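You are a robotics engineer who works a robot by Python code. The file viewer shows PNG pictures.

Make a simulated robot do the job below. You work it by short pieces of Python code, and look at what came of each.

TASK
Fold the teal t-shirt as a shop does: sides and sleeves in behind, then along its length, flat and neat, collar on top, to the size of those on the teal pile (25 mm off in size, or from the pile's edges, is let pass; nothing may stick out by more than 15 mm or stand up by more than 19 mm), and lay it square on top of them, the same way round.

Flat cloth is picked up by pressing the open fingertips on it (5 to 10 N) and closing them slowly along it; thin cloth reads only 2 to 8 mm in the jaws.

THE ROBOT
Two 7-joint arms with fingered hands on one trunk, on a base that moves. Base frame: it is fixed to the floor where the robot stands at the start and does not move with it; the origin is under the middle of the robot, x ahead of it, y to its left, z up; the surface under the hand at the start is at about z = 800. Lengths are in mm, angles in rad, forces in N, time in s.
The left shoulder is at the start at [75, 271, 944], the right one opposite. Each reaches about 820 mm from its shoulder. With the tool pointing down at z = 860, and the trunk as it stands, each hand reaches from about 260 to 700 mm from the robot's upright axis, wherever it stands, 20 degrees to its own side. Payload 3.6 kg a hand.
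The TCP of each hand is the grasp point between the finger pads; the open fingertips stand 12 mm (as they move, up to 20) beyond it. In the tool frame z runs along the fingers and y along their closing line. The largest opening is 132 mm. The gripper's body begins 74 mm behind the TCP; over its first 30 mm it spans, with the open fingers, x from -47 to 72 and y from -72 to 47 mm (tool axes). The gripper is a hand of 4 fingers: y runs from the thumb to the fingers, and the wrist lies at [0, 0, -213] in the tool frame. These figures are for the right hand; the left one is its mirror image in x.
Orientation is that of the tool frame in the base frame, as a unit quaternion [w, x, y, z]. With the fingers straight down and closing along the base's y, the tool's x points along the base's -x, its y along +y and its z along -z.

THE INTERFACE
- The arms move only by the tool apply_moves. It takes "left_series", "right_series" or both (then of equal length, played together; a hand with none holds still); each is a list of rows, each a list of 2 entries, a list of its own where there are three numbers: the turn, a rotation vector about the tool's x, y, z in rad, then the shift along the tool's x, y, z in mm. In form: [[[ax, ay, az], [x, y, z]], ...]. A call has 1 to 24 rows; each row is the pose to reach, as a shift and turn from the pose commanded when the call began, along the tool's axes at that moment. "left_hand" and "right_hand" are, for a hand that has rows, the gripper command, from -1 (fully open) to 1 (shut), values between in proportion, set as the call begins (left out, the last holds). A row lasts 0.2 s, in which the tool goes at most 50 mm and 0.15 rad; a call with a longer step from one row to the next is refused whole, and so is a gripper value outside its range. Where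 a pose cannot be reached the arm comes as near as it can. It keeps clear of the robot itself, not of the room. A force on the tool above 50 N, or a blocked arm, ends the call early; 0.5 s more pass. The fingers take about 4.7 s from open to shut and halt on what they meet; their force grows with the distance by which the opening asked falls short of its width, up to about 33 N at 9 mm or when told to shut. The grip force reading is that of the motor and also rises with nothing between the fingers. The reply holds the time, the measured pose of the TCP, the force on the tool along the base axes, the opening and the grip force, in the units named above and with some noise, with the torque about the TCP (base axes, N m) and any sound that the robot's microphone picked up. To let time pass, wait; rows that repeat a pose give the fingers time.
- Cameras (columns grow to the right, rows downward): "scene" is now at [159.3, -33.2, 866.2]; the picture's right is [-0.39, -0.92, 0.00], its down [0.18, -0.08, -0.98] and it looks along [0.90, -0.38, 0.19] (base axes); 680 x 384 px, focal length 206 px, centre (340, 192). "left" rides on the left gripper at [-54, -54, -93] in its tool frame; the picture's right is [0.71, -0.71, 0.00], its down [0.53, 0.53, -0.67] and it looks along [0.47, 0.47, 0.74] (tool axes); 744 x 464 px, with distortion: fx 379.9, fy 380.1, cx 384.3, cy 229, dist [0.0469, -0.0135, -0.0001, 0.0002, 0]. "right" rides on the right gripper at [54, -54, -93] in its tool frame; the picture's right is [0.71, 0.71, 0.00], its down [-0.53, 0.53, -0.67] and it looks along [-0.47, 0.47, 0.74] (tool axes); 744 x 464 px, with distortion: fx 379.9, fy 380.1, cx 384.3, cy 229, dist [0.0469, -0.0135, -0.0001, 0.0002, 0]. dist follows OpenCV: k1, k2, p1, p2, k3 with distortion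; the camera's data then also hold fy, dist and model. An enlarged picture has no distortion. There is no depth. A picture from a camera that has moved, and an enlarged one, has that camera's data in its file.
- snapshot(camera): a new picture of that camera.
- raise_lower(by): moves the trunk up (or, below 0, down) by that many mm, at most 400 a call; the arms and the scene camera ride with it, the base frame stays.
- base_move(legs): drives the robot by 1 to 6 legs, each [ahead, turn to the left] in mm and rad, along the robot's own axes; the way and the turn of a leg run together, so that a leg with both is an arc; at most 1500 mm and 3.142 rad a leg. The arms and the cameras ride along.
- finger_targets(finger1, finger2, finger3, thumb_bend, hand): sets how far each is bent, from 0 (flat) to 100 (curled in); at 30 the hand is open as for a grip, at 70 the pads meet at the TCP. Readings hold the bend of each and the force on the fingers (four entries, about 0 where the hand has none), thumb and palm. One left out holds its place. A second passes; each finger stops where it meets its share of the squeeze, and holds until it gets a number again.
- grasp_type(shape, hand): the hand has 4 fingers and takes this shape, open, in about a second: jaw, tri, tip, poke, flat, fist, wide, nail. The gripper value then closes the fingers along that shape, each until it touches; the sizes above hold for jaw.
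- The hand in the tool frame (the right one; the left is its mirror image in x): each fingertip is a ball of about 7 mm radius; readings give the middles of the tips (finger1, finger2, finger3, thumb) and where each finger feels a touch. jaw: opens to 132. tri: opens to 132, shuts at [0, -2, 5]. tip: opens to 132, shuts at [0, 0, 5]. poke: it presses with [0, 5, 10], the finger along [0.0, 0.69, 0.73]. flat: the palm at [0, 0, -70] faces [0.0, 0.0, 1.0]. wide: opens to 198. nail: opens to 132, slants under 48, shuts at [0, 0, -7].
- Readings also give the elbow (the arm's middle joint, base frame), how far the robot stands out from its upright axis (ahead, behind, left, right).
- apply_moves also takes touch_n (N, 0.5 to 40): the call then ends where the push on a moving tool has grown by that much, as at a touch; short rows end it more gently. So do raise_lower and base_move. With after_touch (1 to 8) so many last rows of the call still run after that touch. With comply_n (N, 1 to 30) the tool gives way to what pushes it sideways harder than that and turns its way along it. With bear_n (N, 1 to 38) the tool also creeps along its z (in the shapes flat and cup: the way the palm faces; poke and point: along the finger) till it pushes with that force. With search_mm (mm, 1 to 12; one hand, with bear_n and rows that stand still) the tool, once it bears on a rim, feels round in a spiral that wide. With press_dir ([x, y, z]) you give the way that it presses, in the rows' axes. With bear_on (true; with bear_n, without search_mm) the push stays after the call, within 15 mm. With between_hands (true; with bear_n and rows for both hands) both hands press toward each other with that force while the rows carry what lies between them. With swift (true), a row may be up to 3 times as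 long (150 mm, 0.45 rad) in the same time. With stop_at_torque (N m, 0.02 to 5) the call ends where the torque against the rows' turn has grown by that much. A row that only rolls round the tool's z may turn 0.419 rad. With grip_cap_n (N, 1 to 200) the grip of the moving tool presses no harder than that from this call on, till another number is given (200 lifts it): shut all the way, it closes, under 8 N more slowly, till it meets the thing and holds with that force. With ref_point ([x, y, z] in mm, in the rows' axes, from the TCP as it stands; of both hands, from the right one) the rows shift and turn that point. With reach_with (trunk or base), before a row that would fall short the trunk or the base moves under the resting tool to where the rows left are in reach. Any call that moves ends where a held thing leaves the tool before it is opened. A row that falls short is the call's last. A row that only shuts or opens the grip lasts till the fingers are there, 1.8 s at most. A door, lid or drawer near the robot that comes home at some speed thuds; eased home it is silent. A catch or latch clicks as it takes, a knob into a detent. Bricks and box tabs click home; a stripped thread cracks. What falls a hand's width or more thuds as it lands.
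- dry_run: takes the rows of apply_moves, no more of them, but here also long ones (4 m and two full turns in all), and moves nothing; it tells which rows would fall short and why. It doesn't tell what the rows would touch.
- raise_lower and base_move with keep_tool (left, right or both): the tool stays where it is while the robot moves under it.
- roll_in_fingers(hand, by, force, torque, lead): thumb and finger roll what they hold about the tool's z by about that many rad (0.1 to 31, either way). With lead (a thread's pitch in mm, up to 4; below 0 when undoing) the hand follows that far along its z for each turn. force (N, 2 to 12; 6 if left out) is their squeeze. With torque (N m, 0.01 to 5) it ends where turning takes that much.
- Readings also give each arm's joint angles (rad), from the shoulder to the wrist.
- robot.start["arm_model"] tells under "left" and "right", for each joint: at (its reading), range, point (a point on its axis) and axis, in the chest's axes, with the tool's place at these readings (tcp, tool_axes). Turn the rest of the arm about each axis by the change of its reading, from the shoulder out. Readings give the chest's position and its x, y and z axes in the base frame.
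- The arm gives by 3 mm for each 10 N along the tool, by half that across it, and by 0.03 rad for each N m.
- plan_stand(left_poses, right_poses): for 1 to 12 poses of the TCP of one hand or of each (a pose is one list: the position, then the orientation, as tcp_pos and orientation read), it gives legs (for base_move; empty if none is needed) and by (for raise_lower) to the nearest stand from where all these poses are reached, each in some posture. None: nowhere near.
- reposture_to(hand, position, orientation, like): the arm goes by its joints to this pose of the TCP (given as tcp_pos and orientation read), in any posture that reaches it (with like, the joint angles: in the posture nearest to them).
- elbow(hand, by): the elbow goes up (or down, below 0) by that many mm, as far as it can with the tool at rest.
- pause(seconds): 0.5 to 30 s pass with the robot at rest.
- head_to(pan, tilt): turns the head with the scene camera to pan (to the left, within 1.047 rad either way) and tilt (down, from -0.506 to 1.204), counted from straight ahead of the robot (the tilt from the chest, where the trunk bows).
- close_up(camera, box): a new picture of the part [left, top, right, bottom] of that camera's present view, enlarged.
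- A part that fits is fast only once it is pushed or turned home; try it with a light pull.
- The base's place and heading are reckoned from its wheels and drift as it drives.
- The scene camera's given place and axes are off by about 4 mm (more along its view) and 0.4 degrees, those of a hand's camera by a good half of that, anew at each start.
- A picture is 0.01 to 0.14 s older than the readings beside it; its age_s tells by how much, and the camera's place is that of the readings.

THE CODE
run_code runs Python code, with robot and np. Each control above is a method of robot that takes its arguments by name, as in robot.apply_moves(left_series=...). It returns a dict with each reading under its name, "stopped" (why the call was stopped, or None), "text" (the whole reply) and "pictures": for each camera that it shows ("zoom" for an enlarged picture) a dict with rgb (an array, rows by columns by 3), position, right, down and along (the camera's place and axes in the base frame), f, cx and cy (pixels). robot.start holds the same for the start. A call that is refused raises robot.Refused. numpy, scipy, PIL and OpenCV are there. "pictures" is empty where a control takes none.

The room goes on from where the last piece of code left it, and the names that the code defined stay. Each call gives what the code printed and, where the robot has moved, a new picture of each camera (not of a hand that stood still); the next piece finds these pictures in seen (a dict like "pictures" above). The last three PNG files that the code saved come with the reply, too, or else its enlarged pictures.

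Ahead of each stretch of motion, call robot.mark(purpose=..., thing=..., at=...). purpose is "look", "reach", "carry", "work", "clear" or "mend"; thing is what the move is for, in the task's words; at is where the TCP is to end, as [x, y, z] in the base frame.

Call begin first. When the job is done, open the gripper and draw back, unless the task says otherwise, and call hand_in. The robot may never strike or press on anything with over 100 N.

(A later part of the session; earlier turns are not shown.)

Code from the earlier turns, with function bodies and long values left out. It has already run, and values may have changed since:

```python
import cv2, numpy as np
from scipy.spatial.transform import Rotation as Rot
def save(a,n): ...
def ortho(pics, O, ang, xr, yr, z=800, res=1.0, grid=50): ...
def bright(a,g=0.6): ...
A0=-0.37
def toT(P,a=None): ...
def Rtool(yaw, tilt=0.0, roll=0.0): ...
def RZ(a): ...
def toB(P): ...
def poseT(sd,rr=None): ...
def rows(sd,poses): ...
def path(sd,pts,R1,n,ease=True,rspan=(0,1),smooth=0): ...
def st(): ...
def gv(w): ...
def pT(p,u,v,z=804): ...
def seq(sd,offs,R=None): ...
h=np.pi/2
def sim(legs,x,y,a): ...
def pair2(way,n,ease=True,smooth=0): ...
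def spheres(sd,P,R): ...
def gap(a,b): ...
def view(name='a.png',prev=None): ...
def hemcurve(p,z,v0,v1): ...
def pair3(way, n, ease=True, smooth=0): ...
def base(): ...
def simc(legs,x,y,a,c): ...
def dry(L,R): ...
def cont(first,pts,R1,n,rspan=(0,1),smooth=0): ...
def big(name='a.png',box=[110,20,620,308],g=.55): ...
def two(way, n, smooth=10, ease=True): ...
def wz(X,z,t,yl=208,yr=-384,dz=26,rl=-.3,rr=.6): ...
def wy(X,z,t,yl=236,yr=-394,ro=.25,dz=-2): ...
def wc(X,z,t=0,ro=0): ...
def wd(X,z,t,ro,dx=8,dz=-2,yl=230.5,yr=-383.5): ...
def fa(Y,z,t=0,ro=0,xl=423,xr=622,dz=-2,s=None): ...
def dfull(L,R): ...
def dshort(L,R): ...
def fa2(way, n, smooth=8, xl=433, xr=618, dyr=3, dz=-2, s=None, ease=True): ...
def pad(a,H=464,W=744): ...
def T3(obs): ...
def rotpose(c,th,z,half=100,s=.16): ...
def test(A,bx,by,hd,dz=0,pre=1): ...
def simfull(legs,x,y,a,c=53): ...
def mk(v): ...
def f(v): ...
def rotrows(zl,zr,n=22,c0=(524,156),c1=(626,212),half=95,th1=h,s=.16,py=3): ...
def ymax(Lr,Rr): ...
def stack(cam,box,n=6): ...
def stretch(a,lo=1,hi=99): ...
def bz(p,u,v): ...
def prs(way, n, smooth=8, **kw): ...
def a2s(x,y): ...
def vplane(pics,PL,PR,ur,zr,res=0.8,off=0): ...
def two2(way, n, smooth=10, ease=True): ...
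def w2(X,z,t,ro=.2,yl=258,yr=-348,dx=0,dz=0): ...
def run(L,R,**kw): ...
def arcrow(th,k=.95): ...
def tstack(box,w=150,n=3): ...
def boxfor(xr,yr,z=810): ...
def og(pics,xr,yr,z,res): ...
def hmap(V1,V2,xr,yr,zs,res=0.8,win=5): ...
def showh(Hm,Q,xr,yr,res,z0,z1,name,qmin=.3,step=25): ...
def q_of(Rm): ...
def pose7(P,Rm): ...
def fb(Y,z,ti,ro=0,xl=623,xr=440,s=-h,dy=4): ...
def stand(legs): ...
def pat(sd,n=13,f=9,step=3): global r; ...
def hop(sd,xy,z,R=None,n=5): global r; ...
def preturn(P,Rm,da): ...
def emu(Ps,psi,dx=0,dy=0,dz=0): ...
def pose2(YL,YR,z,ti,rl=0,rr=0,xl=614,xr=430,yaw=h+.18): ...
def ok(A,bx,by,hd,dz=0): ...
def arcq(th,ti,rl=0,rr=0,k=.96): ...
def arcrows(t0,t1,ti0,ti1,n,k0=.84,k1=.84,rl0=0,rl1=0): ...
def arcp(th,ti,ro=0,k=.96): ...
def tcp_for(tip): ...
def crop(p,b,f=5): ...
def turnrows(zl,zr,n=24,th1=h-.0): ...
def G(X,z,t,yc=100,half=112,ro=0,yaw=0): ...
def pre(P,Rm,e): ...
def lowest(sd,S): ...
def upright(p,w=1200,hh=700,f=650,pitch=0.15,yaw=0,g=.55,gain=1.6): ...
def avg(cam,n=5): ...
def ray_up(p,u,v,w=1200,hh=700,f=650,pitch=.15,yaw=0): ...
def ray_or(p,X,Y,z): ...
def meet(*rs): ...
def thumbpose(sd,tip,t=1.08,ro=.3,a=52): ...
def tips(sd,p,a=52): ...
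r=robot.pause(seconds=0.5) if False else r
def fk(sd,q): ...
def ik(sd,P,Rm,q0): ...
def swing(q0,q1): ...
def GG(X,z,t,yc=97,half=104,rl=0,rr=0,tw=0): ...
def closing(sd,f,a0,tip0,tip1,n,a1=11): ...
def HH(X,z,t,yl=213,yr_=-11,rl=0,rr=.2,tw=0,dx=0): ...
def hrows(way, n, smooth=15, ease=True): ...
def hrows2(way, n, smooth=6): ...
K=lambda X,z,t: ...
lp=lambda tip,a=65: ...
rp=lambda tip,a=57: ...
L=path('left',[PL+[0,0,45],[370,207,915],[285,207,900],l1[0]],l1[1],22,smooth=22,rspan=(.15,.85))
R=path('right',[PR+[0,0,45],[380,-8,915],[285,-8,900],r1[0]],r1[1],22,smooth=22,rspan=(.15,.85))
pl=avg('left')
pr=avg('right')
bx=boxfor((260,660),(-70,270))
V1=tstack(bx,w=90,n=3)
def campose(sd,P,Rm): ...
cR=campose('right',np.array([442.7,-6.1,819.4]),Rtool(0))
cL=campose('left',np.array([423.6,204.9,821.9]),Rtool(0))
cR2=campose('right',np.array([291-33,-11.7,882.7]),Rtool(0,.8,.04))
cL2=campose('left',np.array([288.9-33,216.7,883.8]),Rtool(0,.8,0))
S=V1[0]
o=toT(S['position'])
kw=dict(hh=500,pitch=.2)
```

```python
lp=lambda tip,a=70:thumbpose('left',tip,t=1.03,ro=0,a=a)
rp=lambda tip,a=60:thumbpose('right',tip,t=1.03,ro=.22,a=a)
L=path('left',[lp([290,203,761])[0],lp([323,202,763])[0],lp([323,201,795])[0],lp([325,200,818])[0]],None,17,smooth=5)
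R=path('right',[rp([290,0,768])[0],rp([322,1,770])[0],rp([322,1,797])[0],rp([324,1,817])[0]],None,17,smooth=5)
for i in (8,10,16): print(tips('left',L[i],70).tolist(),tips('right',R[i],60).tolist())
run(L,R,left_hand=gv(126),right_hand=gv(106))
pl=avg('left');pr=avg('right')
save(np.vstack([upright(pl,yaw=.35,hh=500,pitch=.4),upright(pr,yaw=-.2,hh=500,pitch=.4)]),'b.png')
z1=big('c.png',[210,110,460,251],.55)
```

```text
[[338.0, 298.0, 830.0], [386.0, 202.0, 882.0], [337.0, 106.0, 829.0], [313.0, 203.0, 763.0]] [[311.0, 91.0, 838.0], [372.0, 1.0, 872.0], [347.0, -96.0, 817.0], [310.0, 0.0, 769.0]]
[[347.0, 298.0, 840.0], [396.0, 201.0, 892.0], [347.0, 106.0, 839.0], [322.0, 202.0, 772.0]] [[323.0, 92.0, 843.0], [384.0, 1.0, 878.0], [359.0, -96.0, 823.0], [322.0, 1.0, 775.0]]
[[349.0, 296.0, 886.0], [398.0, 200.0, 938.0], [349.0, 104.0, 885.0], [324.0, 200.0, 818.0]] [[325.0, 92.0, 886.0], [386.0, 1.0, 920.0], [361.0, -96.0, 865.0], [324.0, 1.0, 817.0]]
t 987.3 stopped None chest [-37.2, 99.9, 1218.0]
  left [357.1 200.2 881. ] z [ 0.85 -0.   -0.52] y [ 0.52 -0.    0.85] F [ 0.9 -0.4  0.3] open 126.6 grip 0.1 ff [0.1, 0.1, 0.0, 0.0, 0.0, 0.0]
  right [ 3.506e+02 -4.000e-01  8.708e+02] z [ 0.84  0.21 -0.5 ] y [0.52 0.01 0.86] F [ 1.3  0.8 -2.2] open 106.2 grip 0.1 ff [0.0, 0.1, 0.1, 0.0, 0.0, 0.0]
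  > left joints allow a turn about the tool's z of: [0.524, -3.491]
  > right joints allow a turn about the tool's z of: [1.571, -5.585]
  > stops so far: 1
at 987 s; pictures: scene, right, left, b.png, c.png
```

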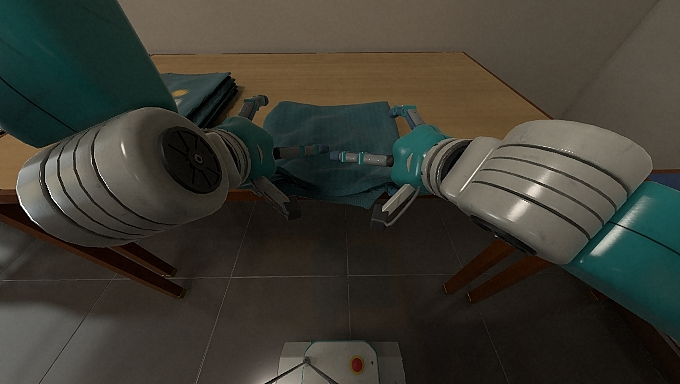

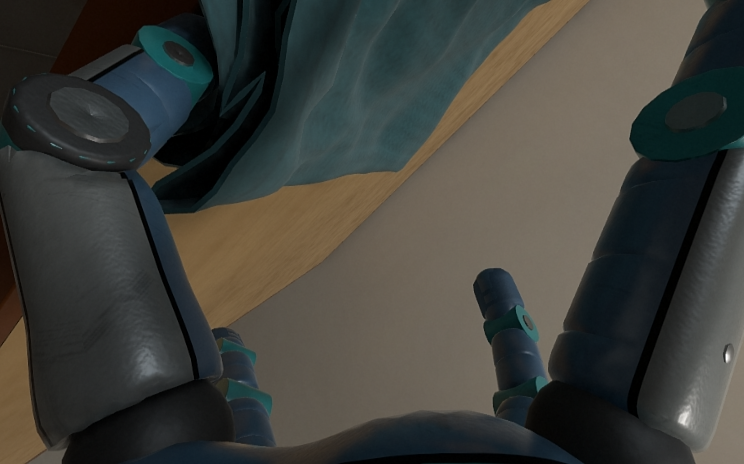

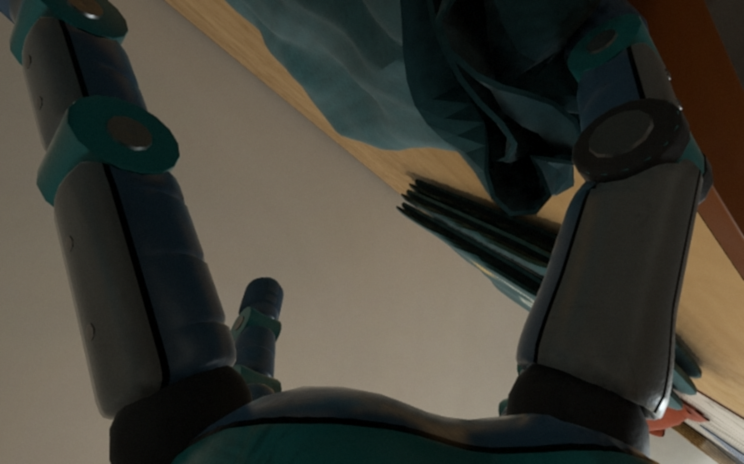

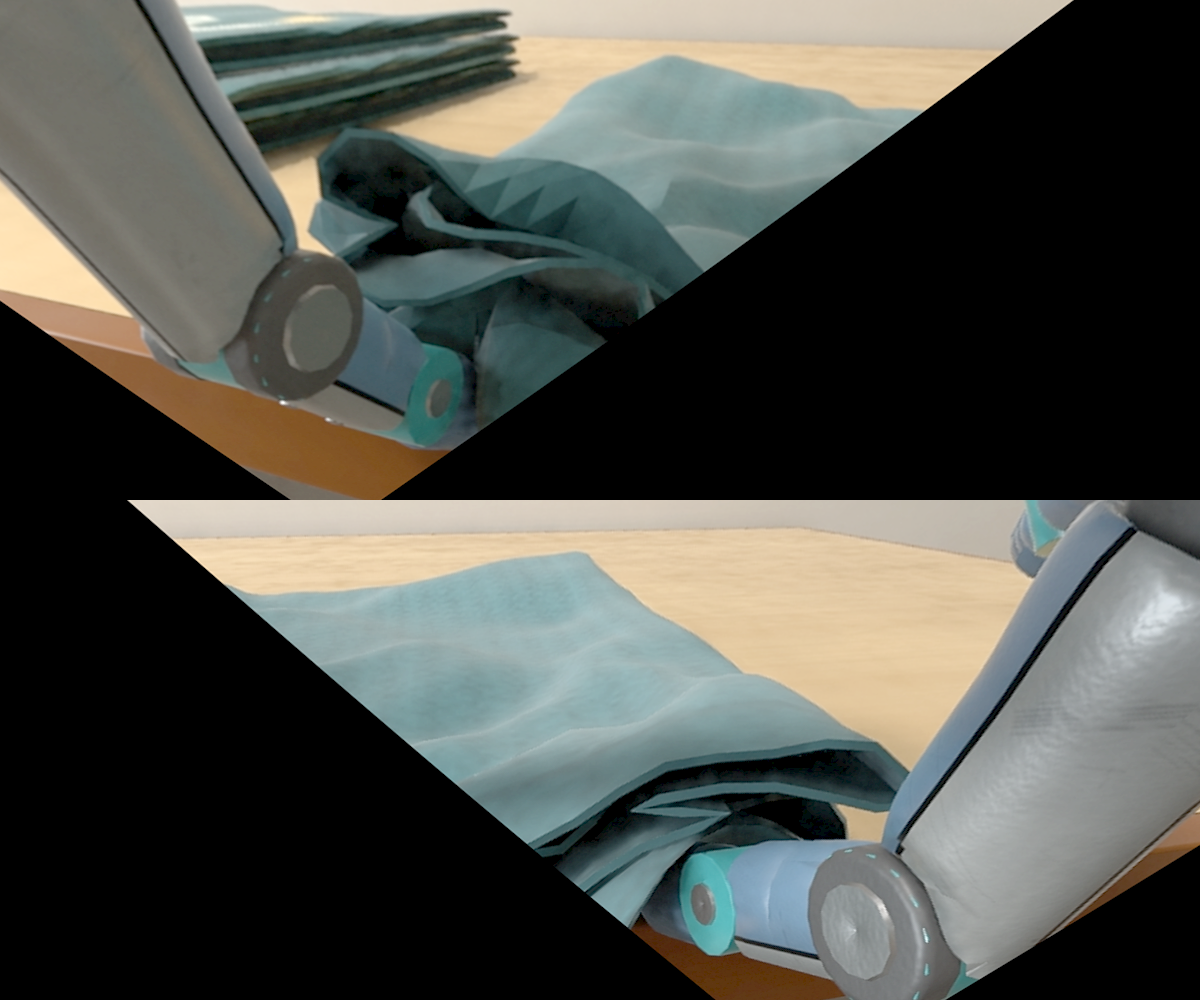

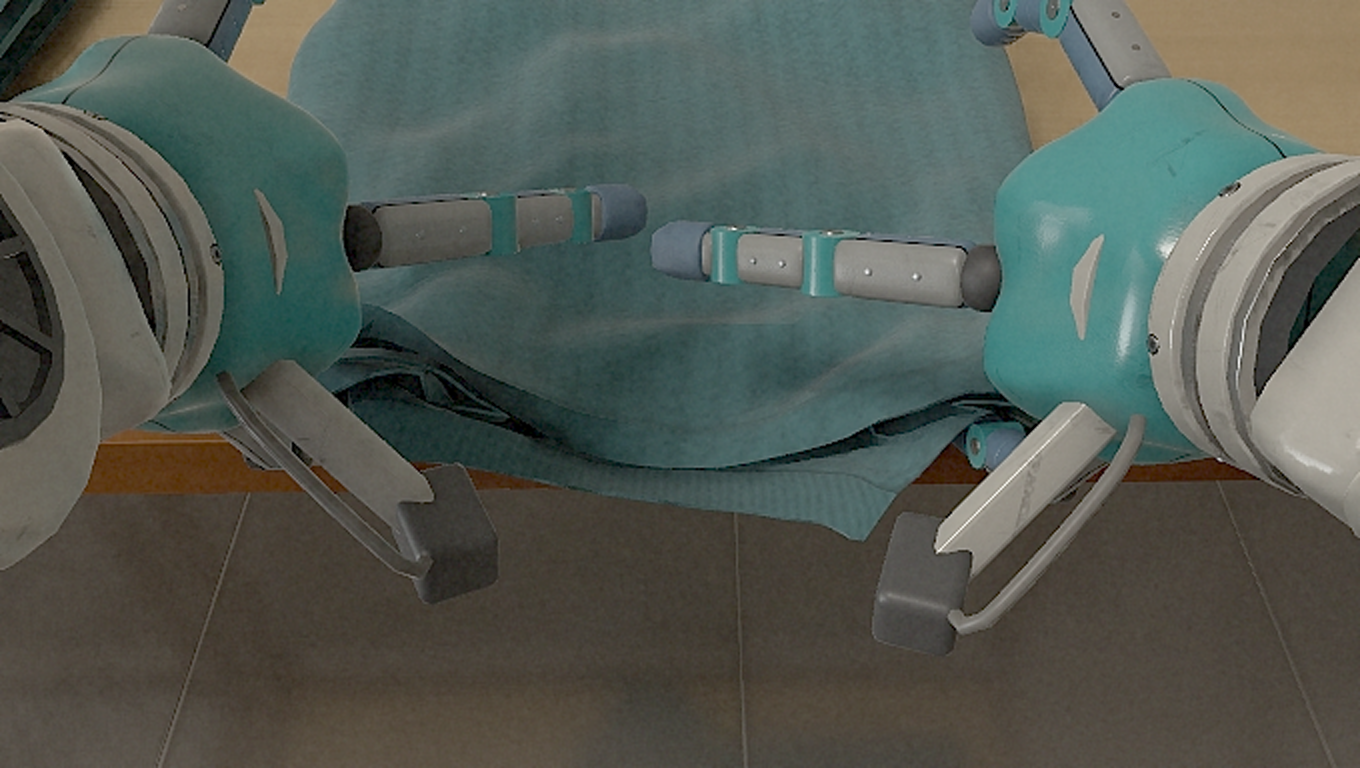

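```python
a=stack('left',[420,0,700,200],6);b_=stack('right',[100,0,380,220],6)
A_=upright(dict(a,rgb=np.clip(a['f32']*3,0,255).astype(np.uint8)),w=700,hh=600,f=1200,yaw=.36,pitch=.55,gain=1.2);B_=upright(dict(b_,rgb=np.clip(b_['f32']*2,0,255).astype(np.uint8)),w=700,hh=600,f=1100,yaw=-.36,pitch=.5,gain=1.2)
save(np.hstack([A_,B_]),'b.png')
c=stack('scene',[245,160,325,215],6);save(cv2.resize(bright(np.clip(c['f32']*3,0,255),.6),None,fx=1.6,fy=1.6),'c.png')
```

```text
at 987 s; pictures: b.png, c.png
```

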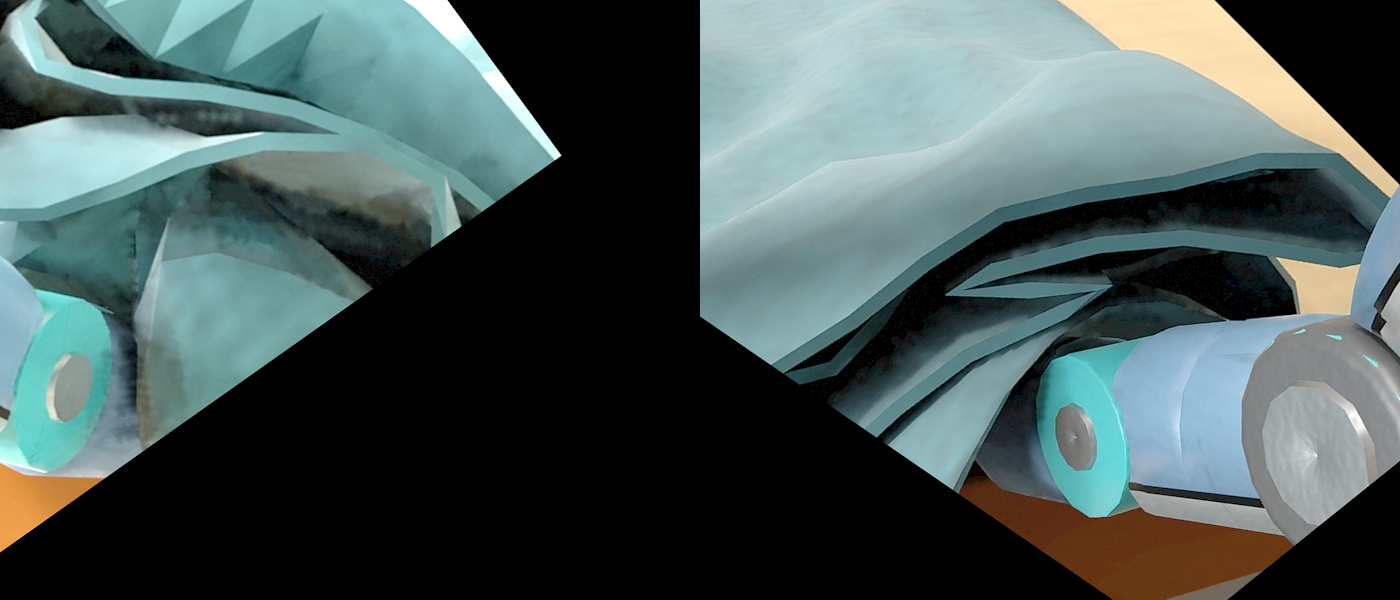

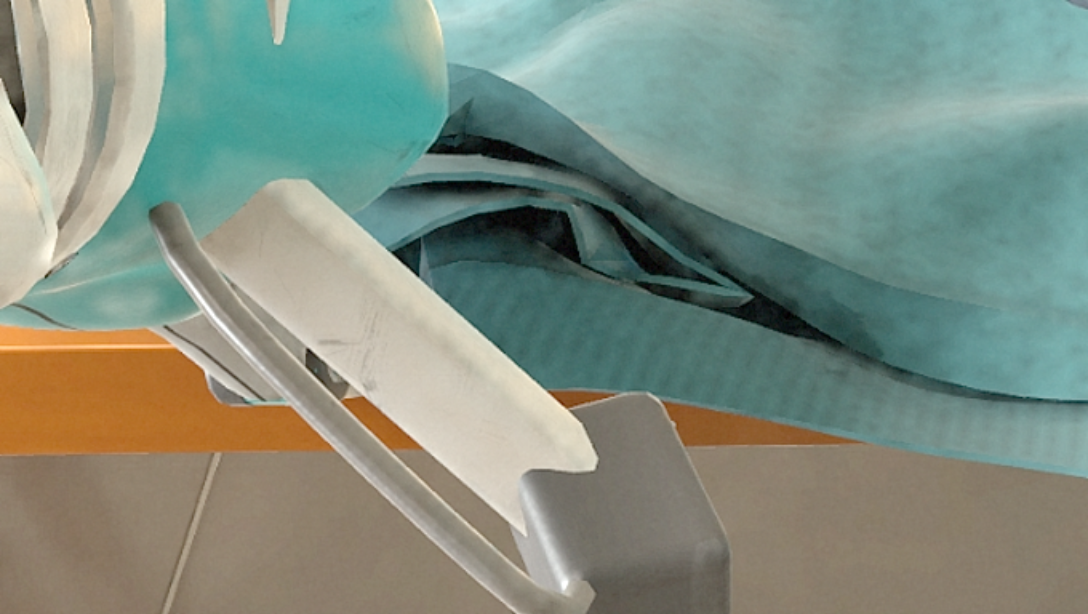

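```python
L=path('left',[lp([339,200,815])[0]],None,5);R=path('right',[rp([337,1,814])[0]],None,5)
run(L,R)
def look2():
    a=stack('left',[400,0,700,230],6);b_=stack('right',[100,0,400,230],6)
    A_=upright(dict(a,rgb=np.clip(a['f32']*3,0,255).astype(np.uint8)),w=700,hh=600,f=1000,yaw=.38,pitch=.5,gain=1.2);B_=upright(dict(b_,rgb=np.clip(b_['f32']*2,0,255).astype(np.uint8)),w=700,hh=600,f=1000,yaw=-.36,pitch=.5,gain=1.2)
    save(np.hstack([A_,B_]),'b.png')
look2()
z1=big('c.png',[230,130,440,249],.5)
```

```text
t 988.8 stopped None chest [-37.2, 100.0, 1218.0]
  left [371.  199.7 877.6] z [ 0.85 -0.   -0.52] y [ 0.52 -0.    0.85] F [ 0.7 -0.6  0.2] open 126.6 grip 0.0 ff [0.1, 0.1, 0.0, 0.1, 0.1, 0.0]
  right [ 3.640e+02 -1.000e-01  8.679e+02] z [ 0.84  0.21 -0.5 ] y [0.52 0.01 0.86] F [ 1.3  0.8 -2. ] open 106.2 grip 0.1 ff [0.0, 0.0, 0.1, 0.1, 0.0, 0.0]
  > left joints allow a turn about the tool's z of: [0.524, -3.491]
  > right joints allow a turn about the tool's z of: [1.571, -5.934]
  > stops so far: 1
at 989 s; pictures: scene, right, left, b.png, c.png
```

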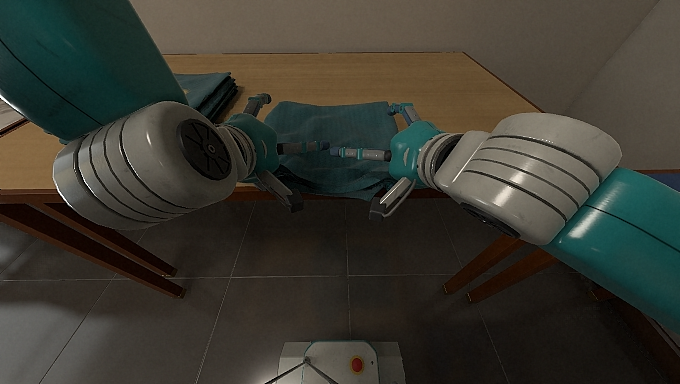

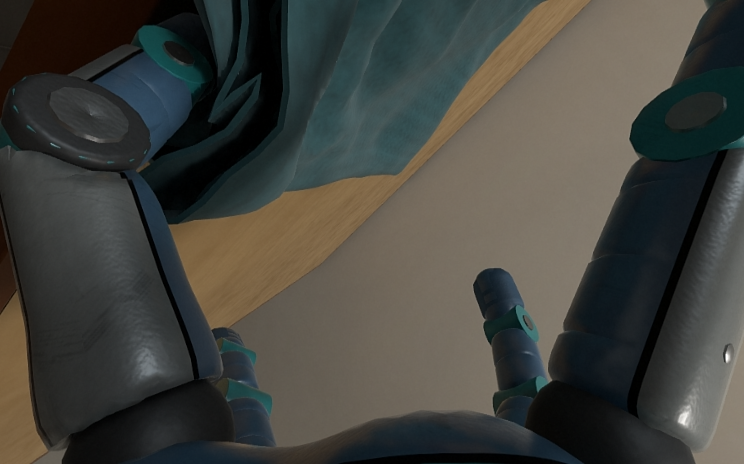

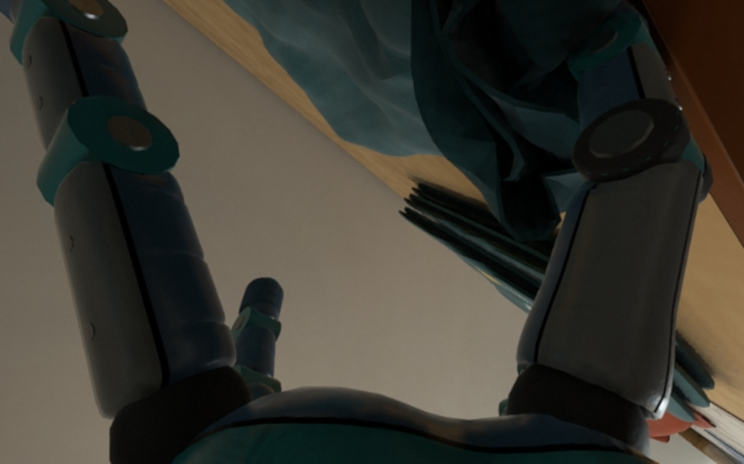

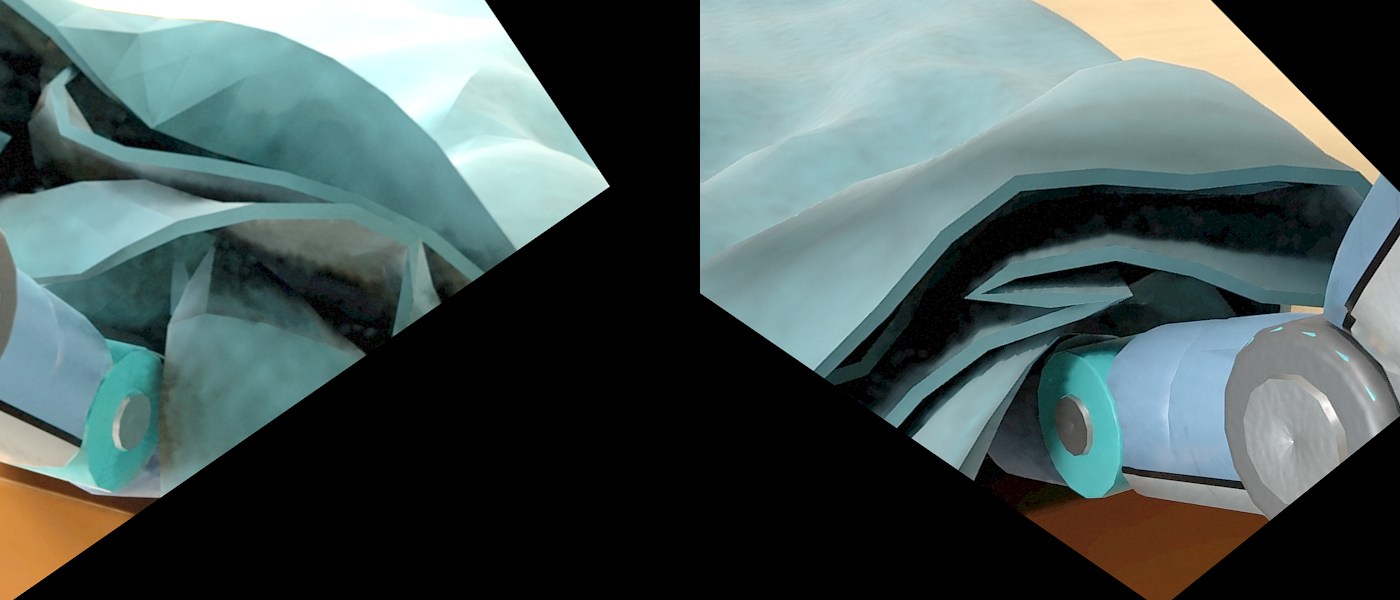

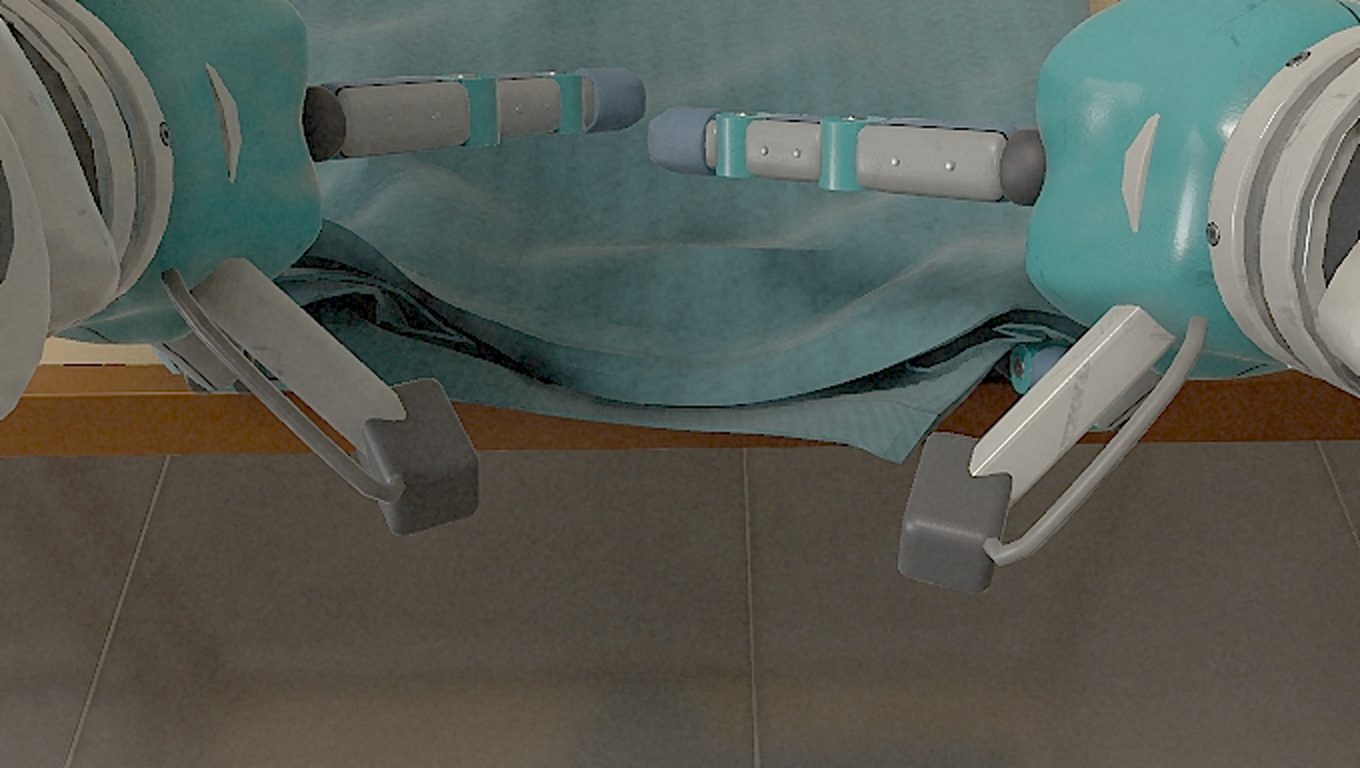

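```python
def Gs(sd,th=0,p=.35,phi=.55):
    s=1 if sd=='right' else -1
    return Rot.from_rotvec([0,th,0]).as_matrix()@Rtool(s*(h-phi),h-p)
print(Gs('right')[:,2],Gs('right')[:,1],Gs('right',2.6,-.25)[:,2],Gs('right',2.6,-.25)[:,1])
def rdry(S):
    t=robot.dry_run(right_series=rows('right',S))['text'];return ' | '.join(l[:170] for l in t.split('\n') if 'fingertips' not in l)
b=base();yc=b[1]+0
S0=[(np.array([300,yc-150,900.]),Gs('right',.3)),(np.array([305,yc-150,828.]),Gs('right')),(np.array([332,yc-102,828.]),Gs('right')),(np.array([328,yc-108,815.]),Gs('right'))]
lift=[(np.array([X,yc-108,z*1.]),Gs('right',t,p)) for X,z,t,p in [(370,950,.5,.3),(470,1060,1.0,.15),(570,1110,1.45,0),(540,1190,1.57,0)]]
print(rdry(S0+lift))
for bx_ in (100,140,170):
  for dz in (0,-60):
    sh=b[0]-bx_
    lay=[(np.array([X+sh,yc-y,z-dz*1.]),Gs('right',t,p)) for X,y,z,t,p in [(450,108,1170,1.57,0),(520,108,1090,1.7,0),(610,108,1000,2.0,-.1),(690,108,920,2.4,-.2),(728,108,885,2.7,-.3),(735,165,895,2.7,-.3)]]
    print(bx_,dz,rdry(S0[1:2]+lift+lay))
```

```text
[ 0.49099812  0.80083827 -0.34289781] [0.1792283  0.29232879 0.93937271] [-0.30642407  0.8260216  -0.47306723] [ 0.61028416 -0.21091794 -0.76358815]
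every row is in reach
100 0 right hand would fall short: row 9, 10, 11 (row 9: joint 3, 7 at its end (1 is at the shoulder); short by 71.0 mm and 0.227 rad; no clear posture reaches the last pose fr
100 -60 right hand would fall short: row 9, 10, 11 (row 9: joint 3, 7 at its end (1 is at the shoulder); short by 84.0 mm and 0.279 rad; no clear posture reaches the last pose fr
140 0 right hand would fall short: row 9, 10, 11 (row 9: joint 3, 7 at its end (1 is at the shoulder); short by 48.0 mm and 0.157 rad; the last pose is in reach with the trunk 
140 -60 right hand would fall short: row 9, 10, 11 (row 9: joint 3, 7 at its end (1 is at the shoulder); short by 62.0 mm and 0.209 rad; the last pose is in reach with the trunk 
170 0 right hand would fall short: row 9, 10, 11 (row 9: joint 3, 7 at its end (1 is at the shoulder); short by 32.0 mm and 0.105 rad; the last pose is in reach with the trunk 
170 -60 right hand would fall short: row 6, 9, 10, 11 (row 6: joint 3, 7 at its end (1 is at the shoulder); short by 25.0 mm and 0.0 rad; the last pose is in reach with the trunk
at 989 s; pictures: scene
```

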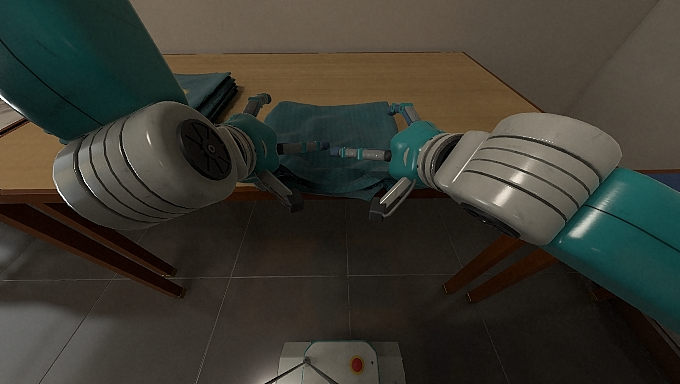

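```python
robot.mark(purpose='mend',thing='teal t-shirt (pull the pack farther over the edge for a deeper grip)',at=toB([303,100,822]).round().tolist())
def closing(f,a0,tipway,n,a1=9,delay=0):
    W=np.array(tipway,float);out=[]
    for i in range(1,n+1):
        a=max(a1,a0-2.8*max(0,i-delay));out.append(f([np.interp(i,W[:,0],W[:,k]) for k in (1,2,3)],a))
    return out
L=closing(lp,70,[(0,339,200,815),(6,322,201,815),(12,319,202,814),(24,319,202,812)],24)
R=closing(rp,60,[(0,337,1,814),(6,321,0,814),(12,319,-1,813),(24,319,-1,812)],24)
run(L,R,left_hand=1,right_hand=1)
look2()
z1=big('c.png',[230,130,440,249],.5)
```

```text
t 994.4 stopped None chest [-37.4, 100.1, 1218.2]
  left [319.2 202.5 822.9] z [ 0.86 -0.   -0.51] y [ 0.51 -0.01  0.86] F [ 0.6 -0.5  0.9] open 0.0 grip 4.7 ff [0.0, 0.0, 0.0, 0.0, 0.0, 0.0]
  right [319.   -2.3 822. ] z [ 0.84  0.22 -0.5 ] y [ 0.52 -0.    0.86] F [ 1.8  0.9 -0.9] open 0.0 grip 33.1 ff [0.1, 0.2, 0.0, 0.0, 0.1, 0.0]
  > left joints allow a turn about the tool's z of: [0.524, -3.316]
  > right joints allow a turn about the tool's z of: [1.745, -5.934]
  > stops so far: 1
at 995 s; pictures: scene, right, left, b.png, c.png
```

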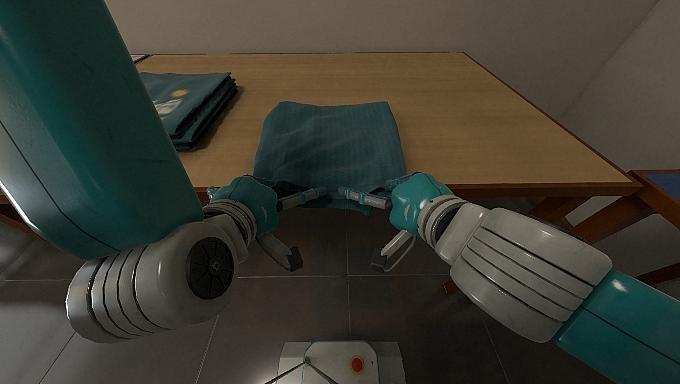

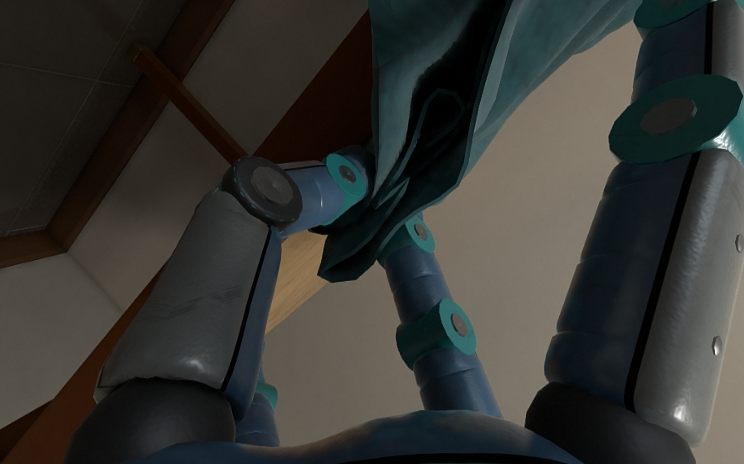

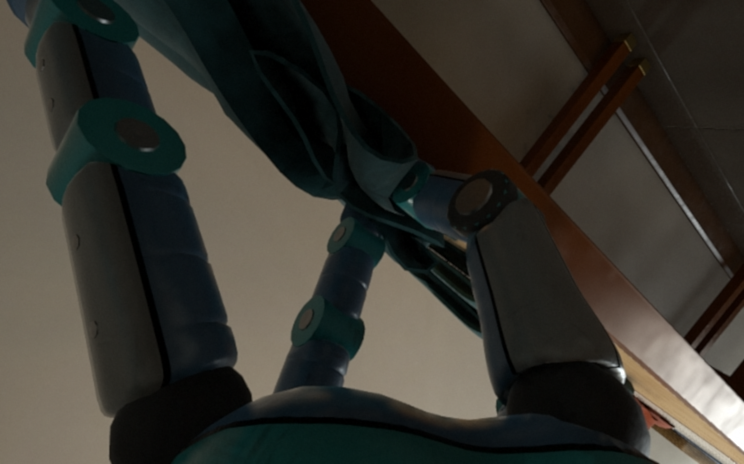

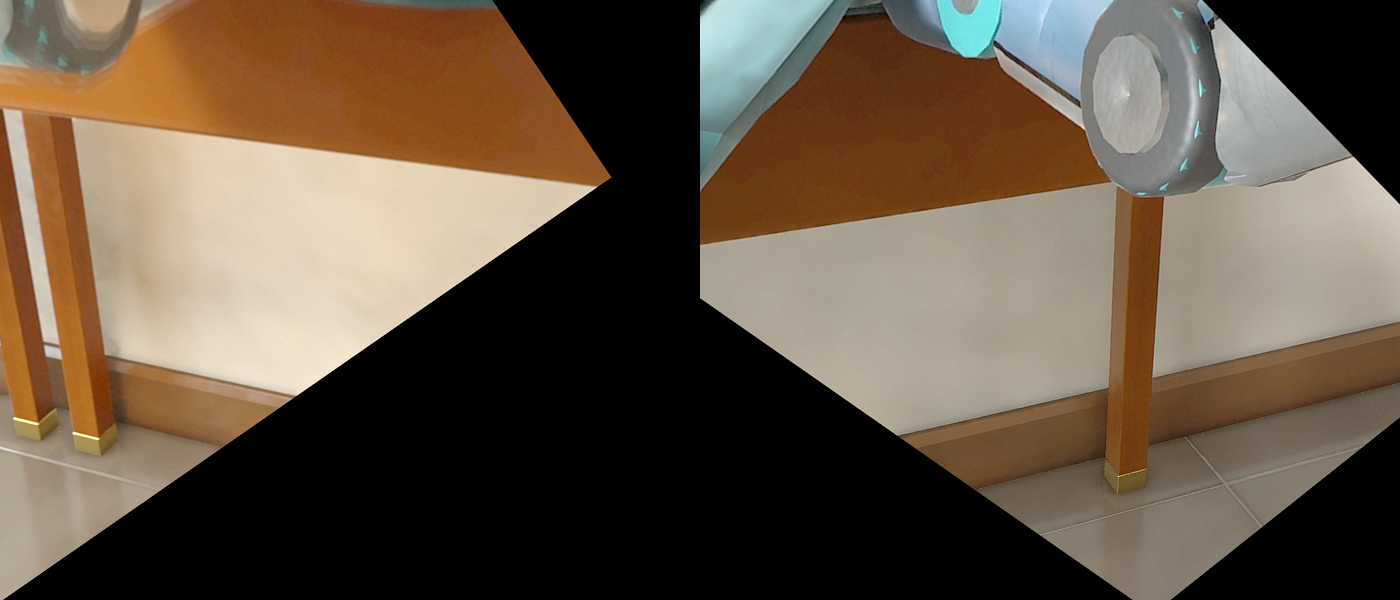

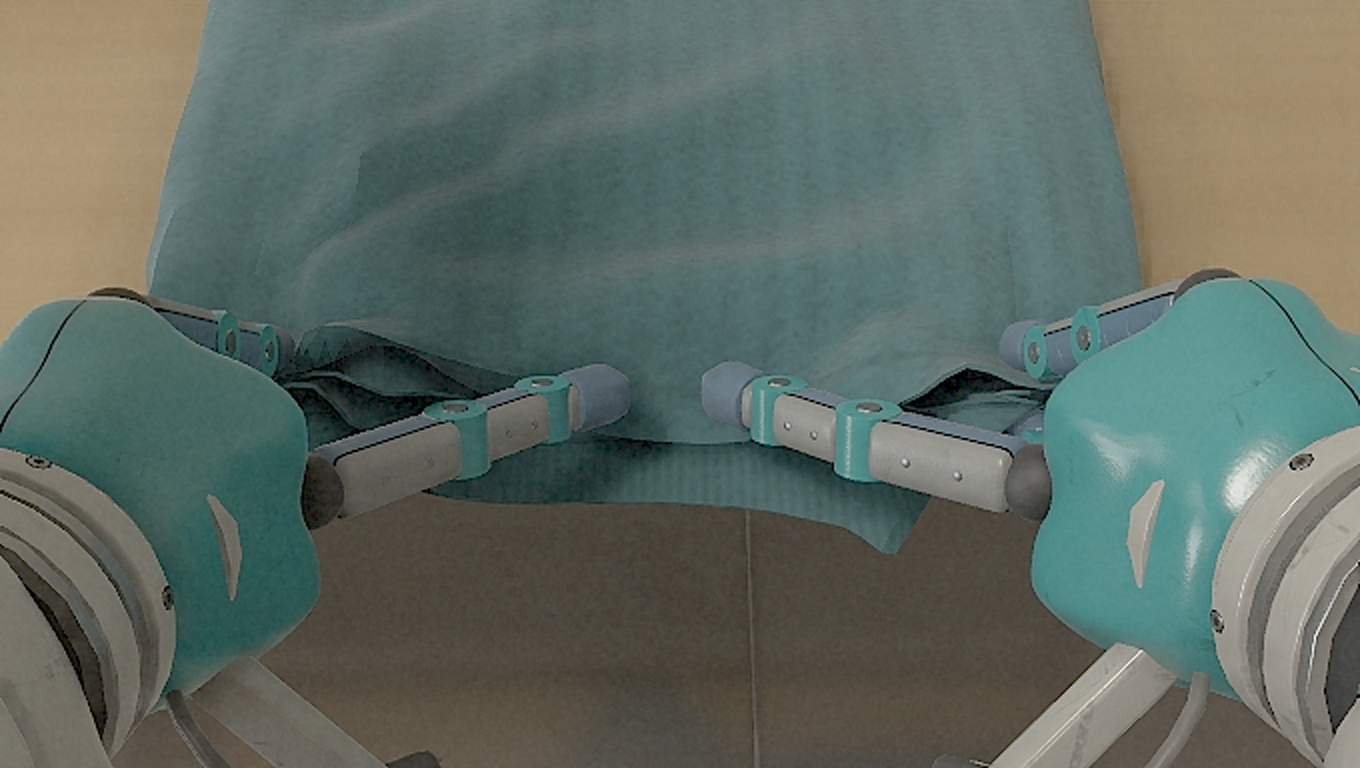

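```python
print(r['left_fingertips'],r['right_fingertips'],r['left_bend'],r['right_bend'])
def look3(pitch=0.0,f=1500,yl=.42,yr_=-.42,gain=1.2):
    a=stack('left',[230,40,560,290],6);b_=stack('right',[230,40,530,300],6)
    A_=upright(dict(a,rgb=np.clip(a['f32']*3,0,255).astype(np.uint8)),w=750,hh=650,f=f,yaw=yl,pitch=pitch,gain=gain);B_=upright(dict(b_,rgb=np.clip(b_['f32']*2.5,0,255).astype(np.uint8)),w=750,hh=650,f=f,yaw=yr_,pitch=pitch,gain=gain)
    save(np.hstack([A_,B_]),'b.png')
look3(yr_=-.25)
```

```text
[[-93.7, -0.3, -6.3], [0.8, 7.2, 10.5], [95.5, 0.4, -9.8], [-0.1, -9.2, 6.7]] [[84.4, 0.4, -0.2], [0.0, 3.2, 8.6], [-86.0, 0.4, -1.2], [-0.2, -10.6, 7.7]] [8.0, 66.0, 5.0, 70.0] [17.0, 67.0, 16.0, 70.0]
at 995 s; pictures: b.png
```

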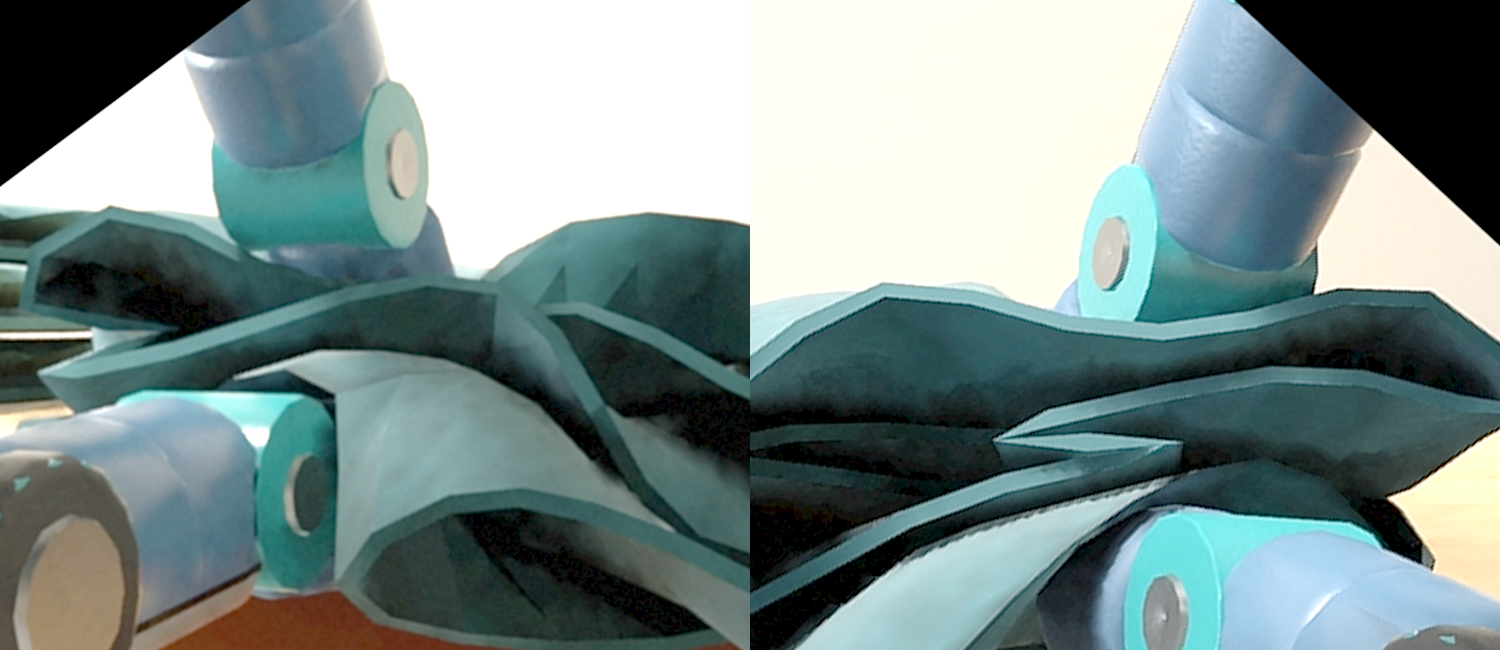

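```python
robot.mark(purpose='carry',thing='teal t-shirt (folded pack, to the pile)',at=toB([745,539,885]).round().tolist())
way=[(319,822.5,1.03,202.5,-2.3,0,.22,0,0),(316,850,1.0,204,-4,0,.2,0,0),(335,920,.9,205,-5,0,.15,0,0),(380,985,.75,205,-5,0,.1,0,0)]
L,R=hrows(way,14,15);run(L,R)
r2=robot.head_to(pan=0.0,tilt=0.55)
look3(pitch=.3,f=1000,yl=.4,yr_=-.33)
z1=big('c.png',[130,60,550,297],.5)
```

```text
t 998.2 stopped None chest [-36.6, 100.3, 1217.3]
  left [380.2 204.6 984. ] z [ 0.68  0.   -0.73] y [0.73 0.   0.68] F [ 0.8 -1.2  0.2] open 0.0 grip 32.5 ff [0.1, 0.0, 0.1, 0.1, 0.1, 0.0]
  right [380.7  -5.6 984.7] z [ 0.68  0.1  -0.73] y [0.73 0.   0.68] F [ 1.1  1.2 -1.8] open 0.0 grip 33.2 ff [0.0, 0.1, 0.0, 0.1, 0.0, 0.0]
  > left joints allow a turn about the tool's z of: [1.222, -4.887]
  > right joints allow a turn about the tool's z of: [0.698, -5.934]
  > stops so far: 1
at 1000 s; pictures: scene, right, left, b.png, c.png
```

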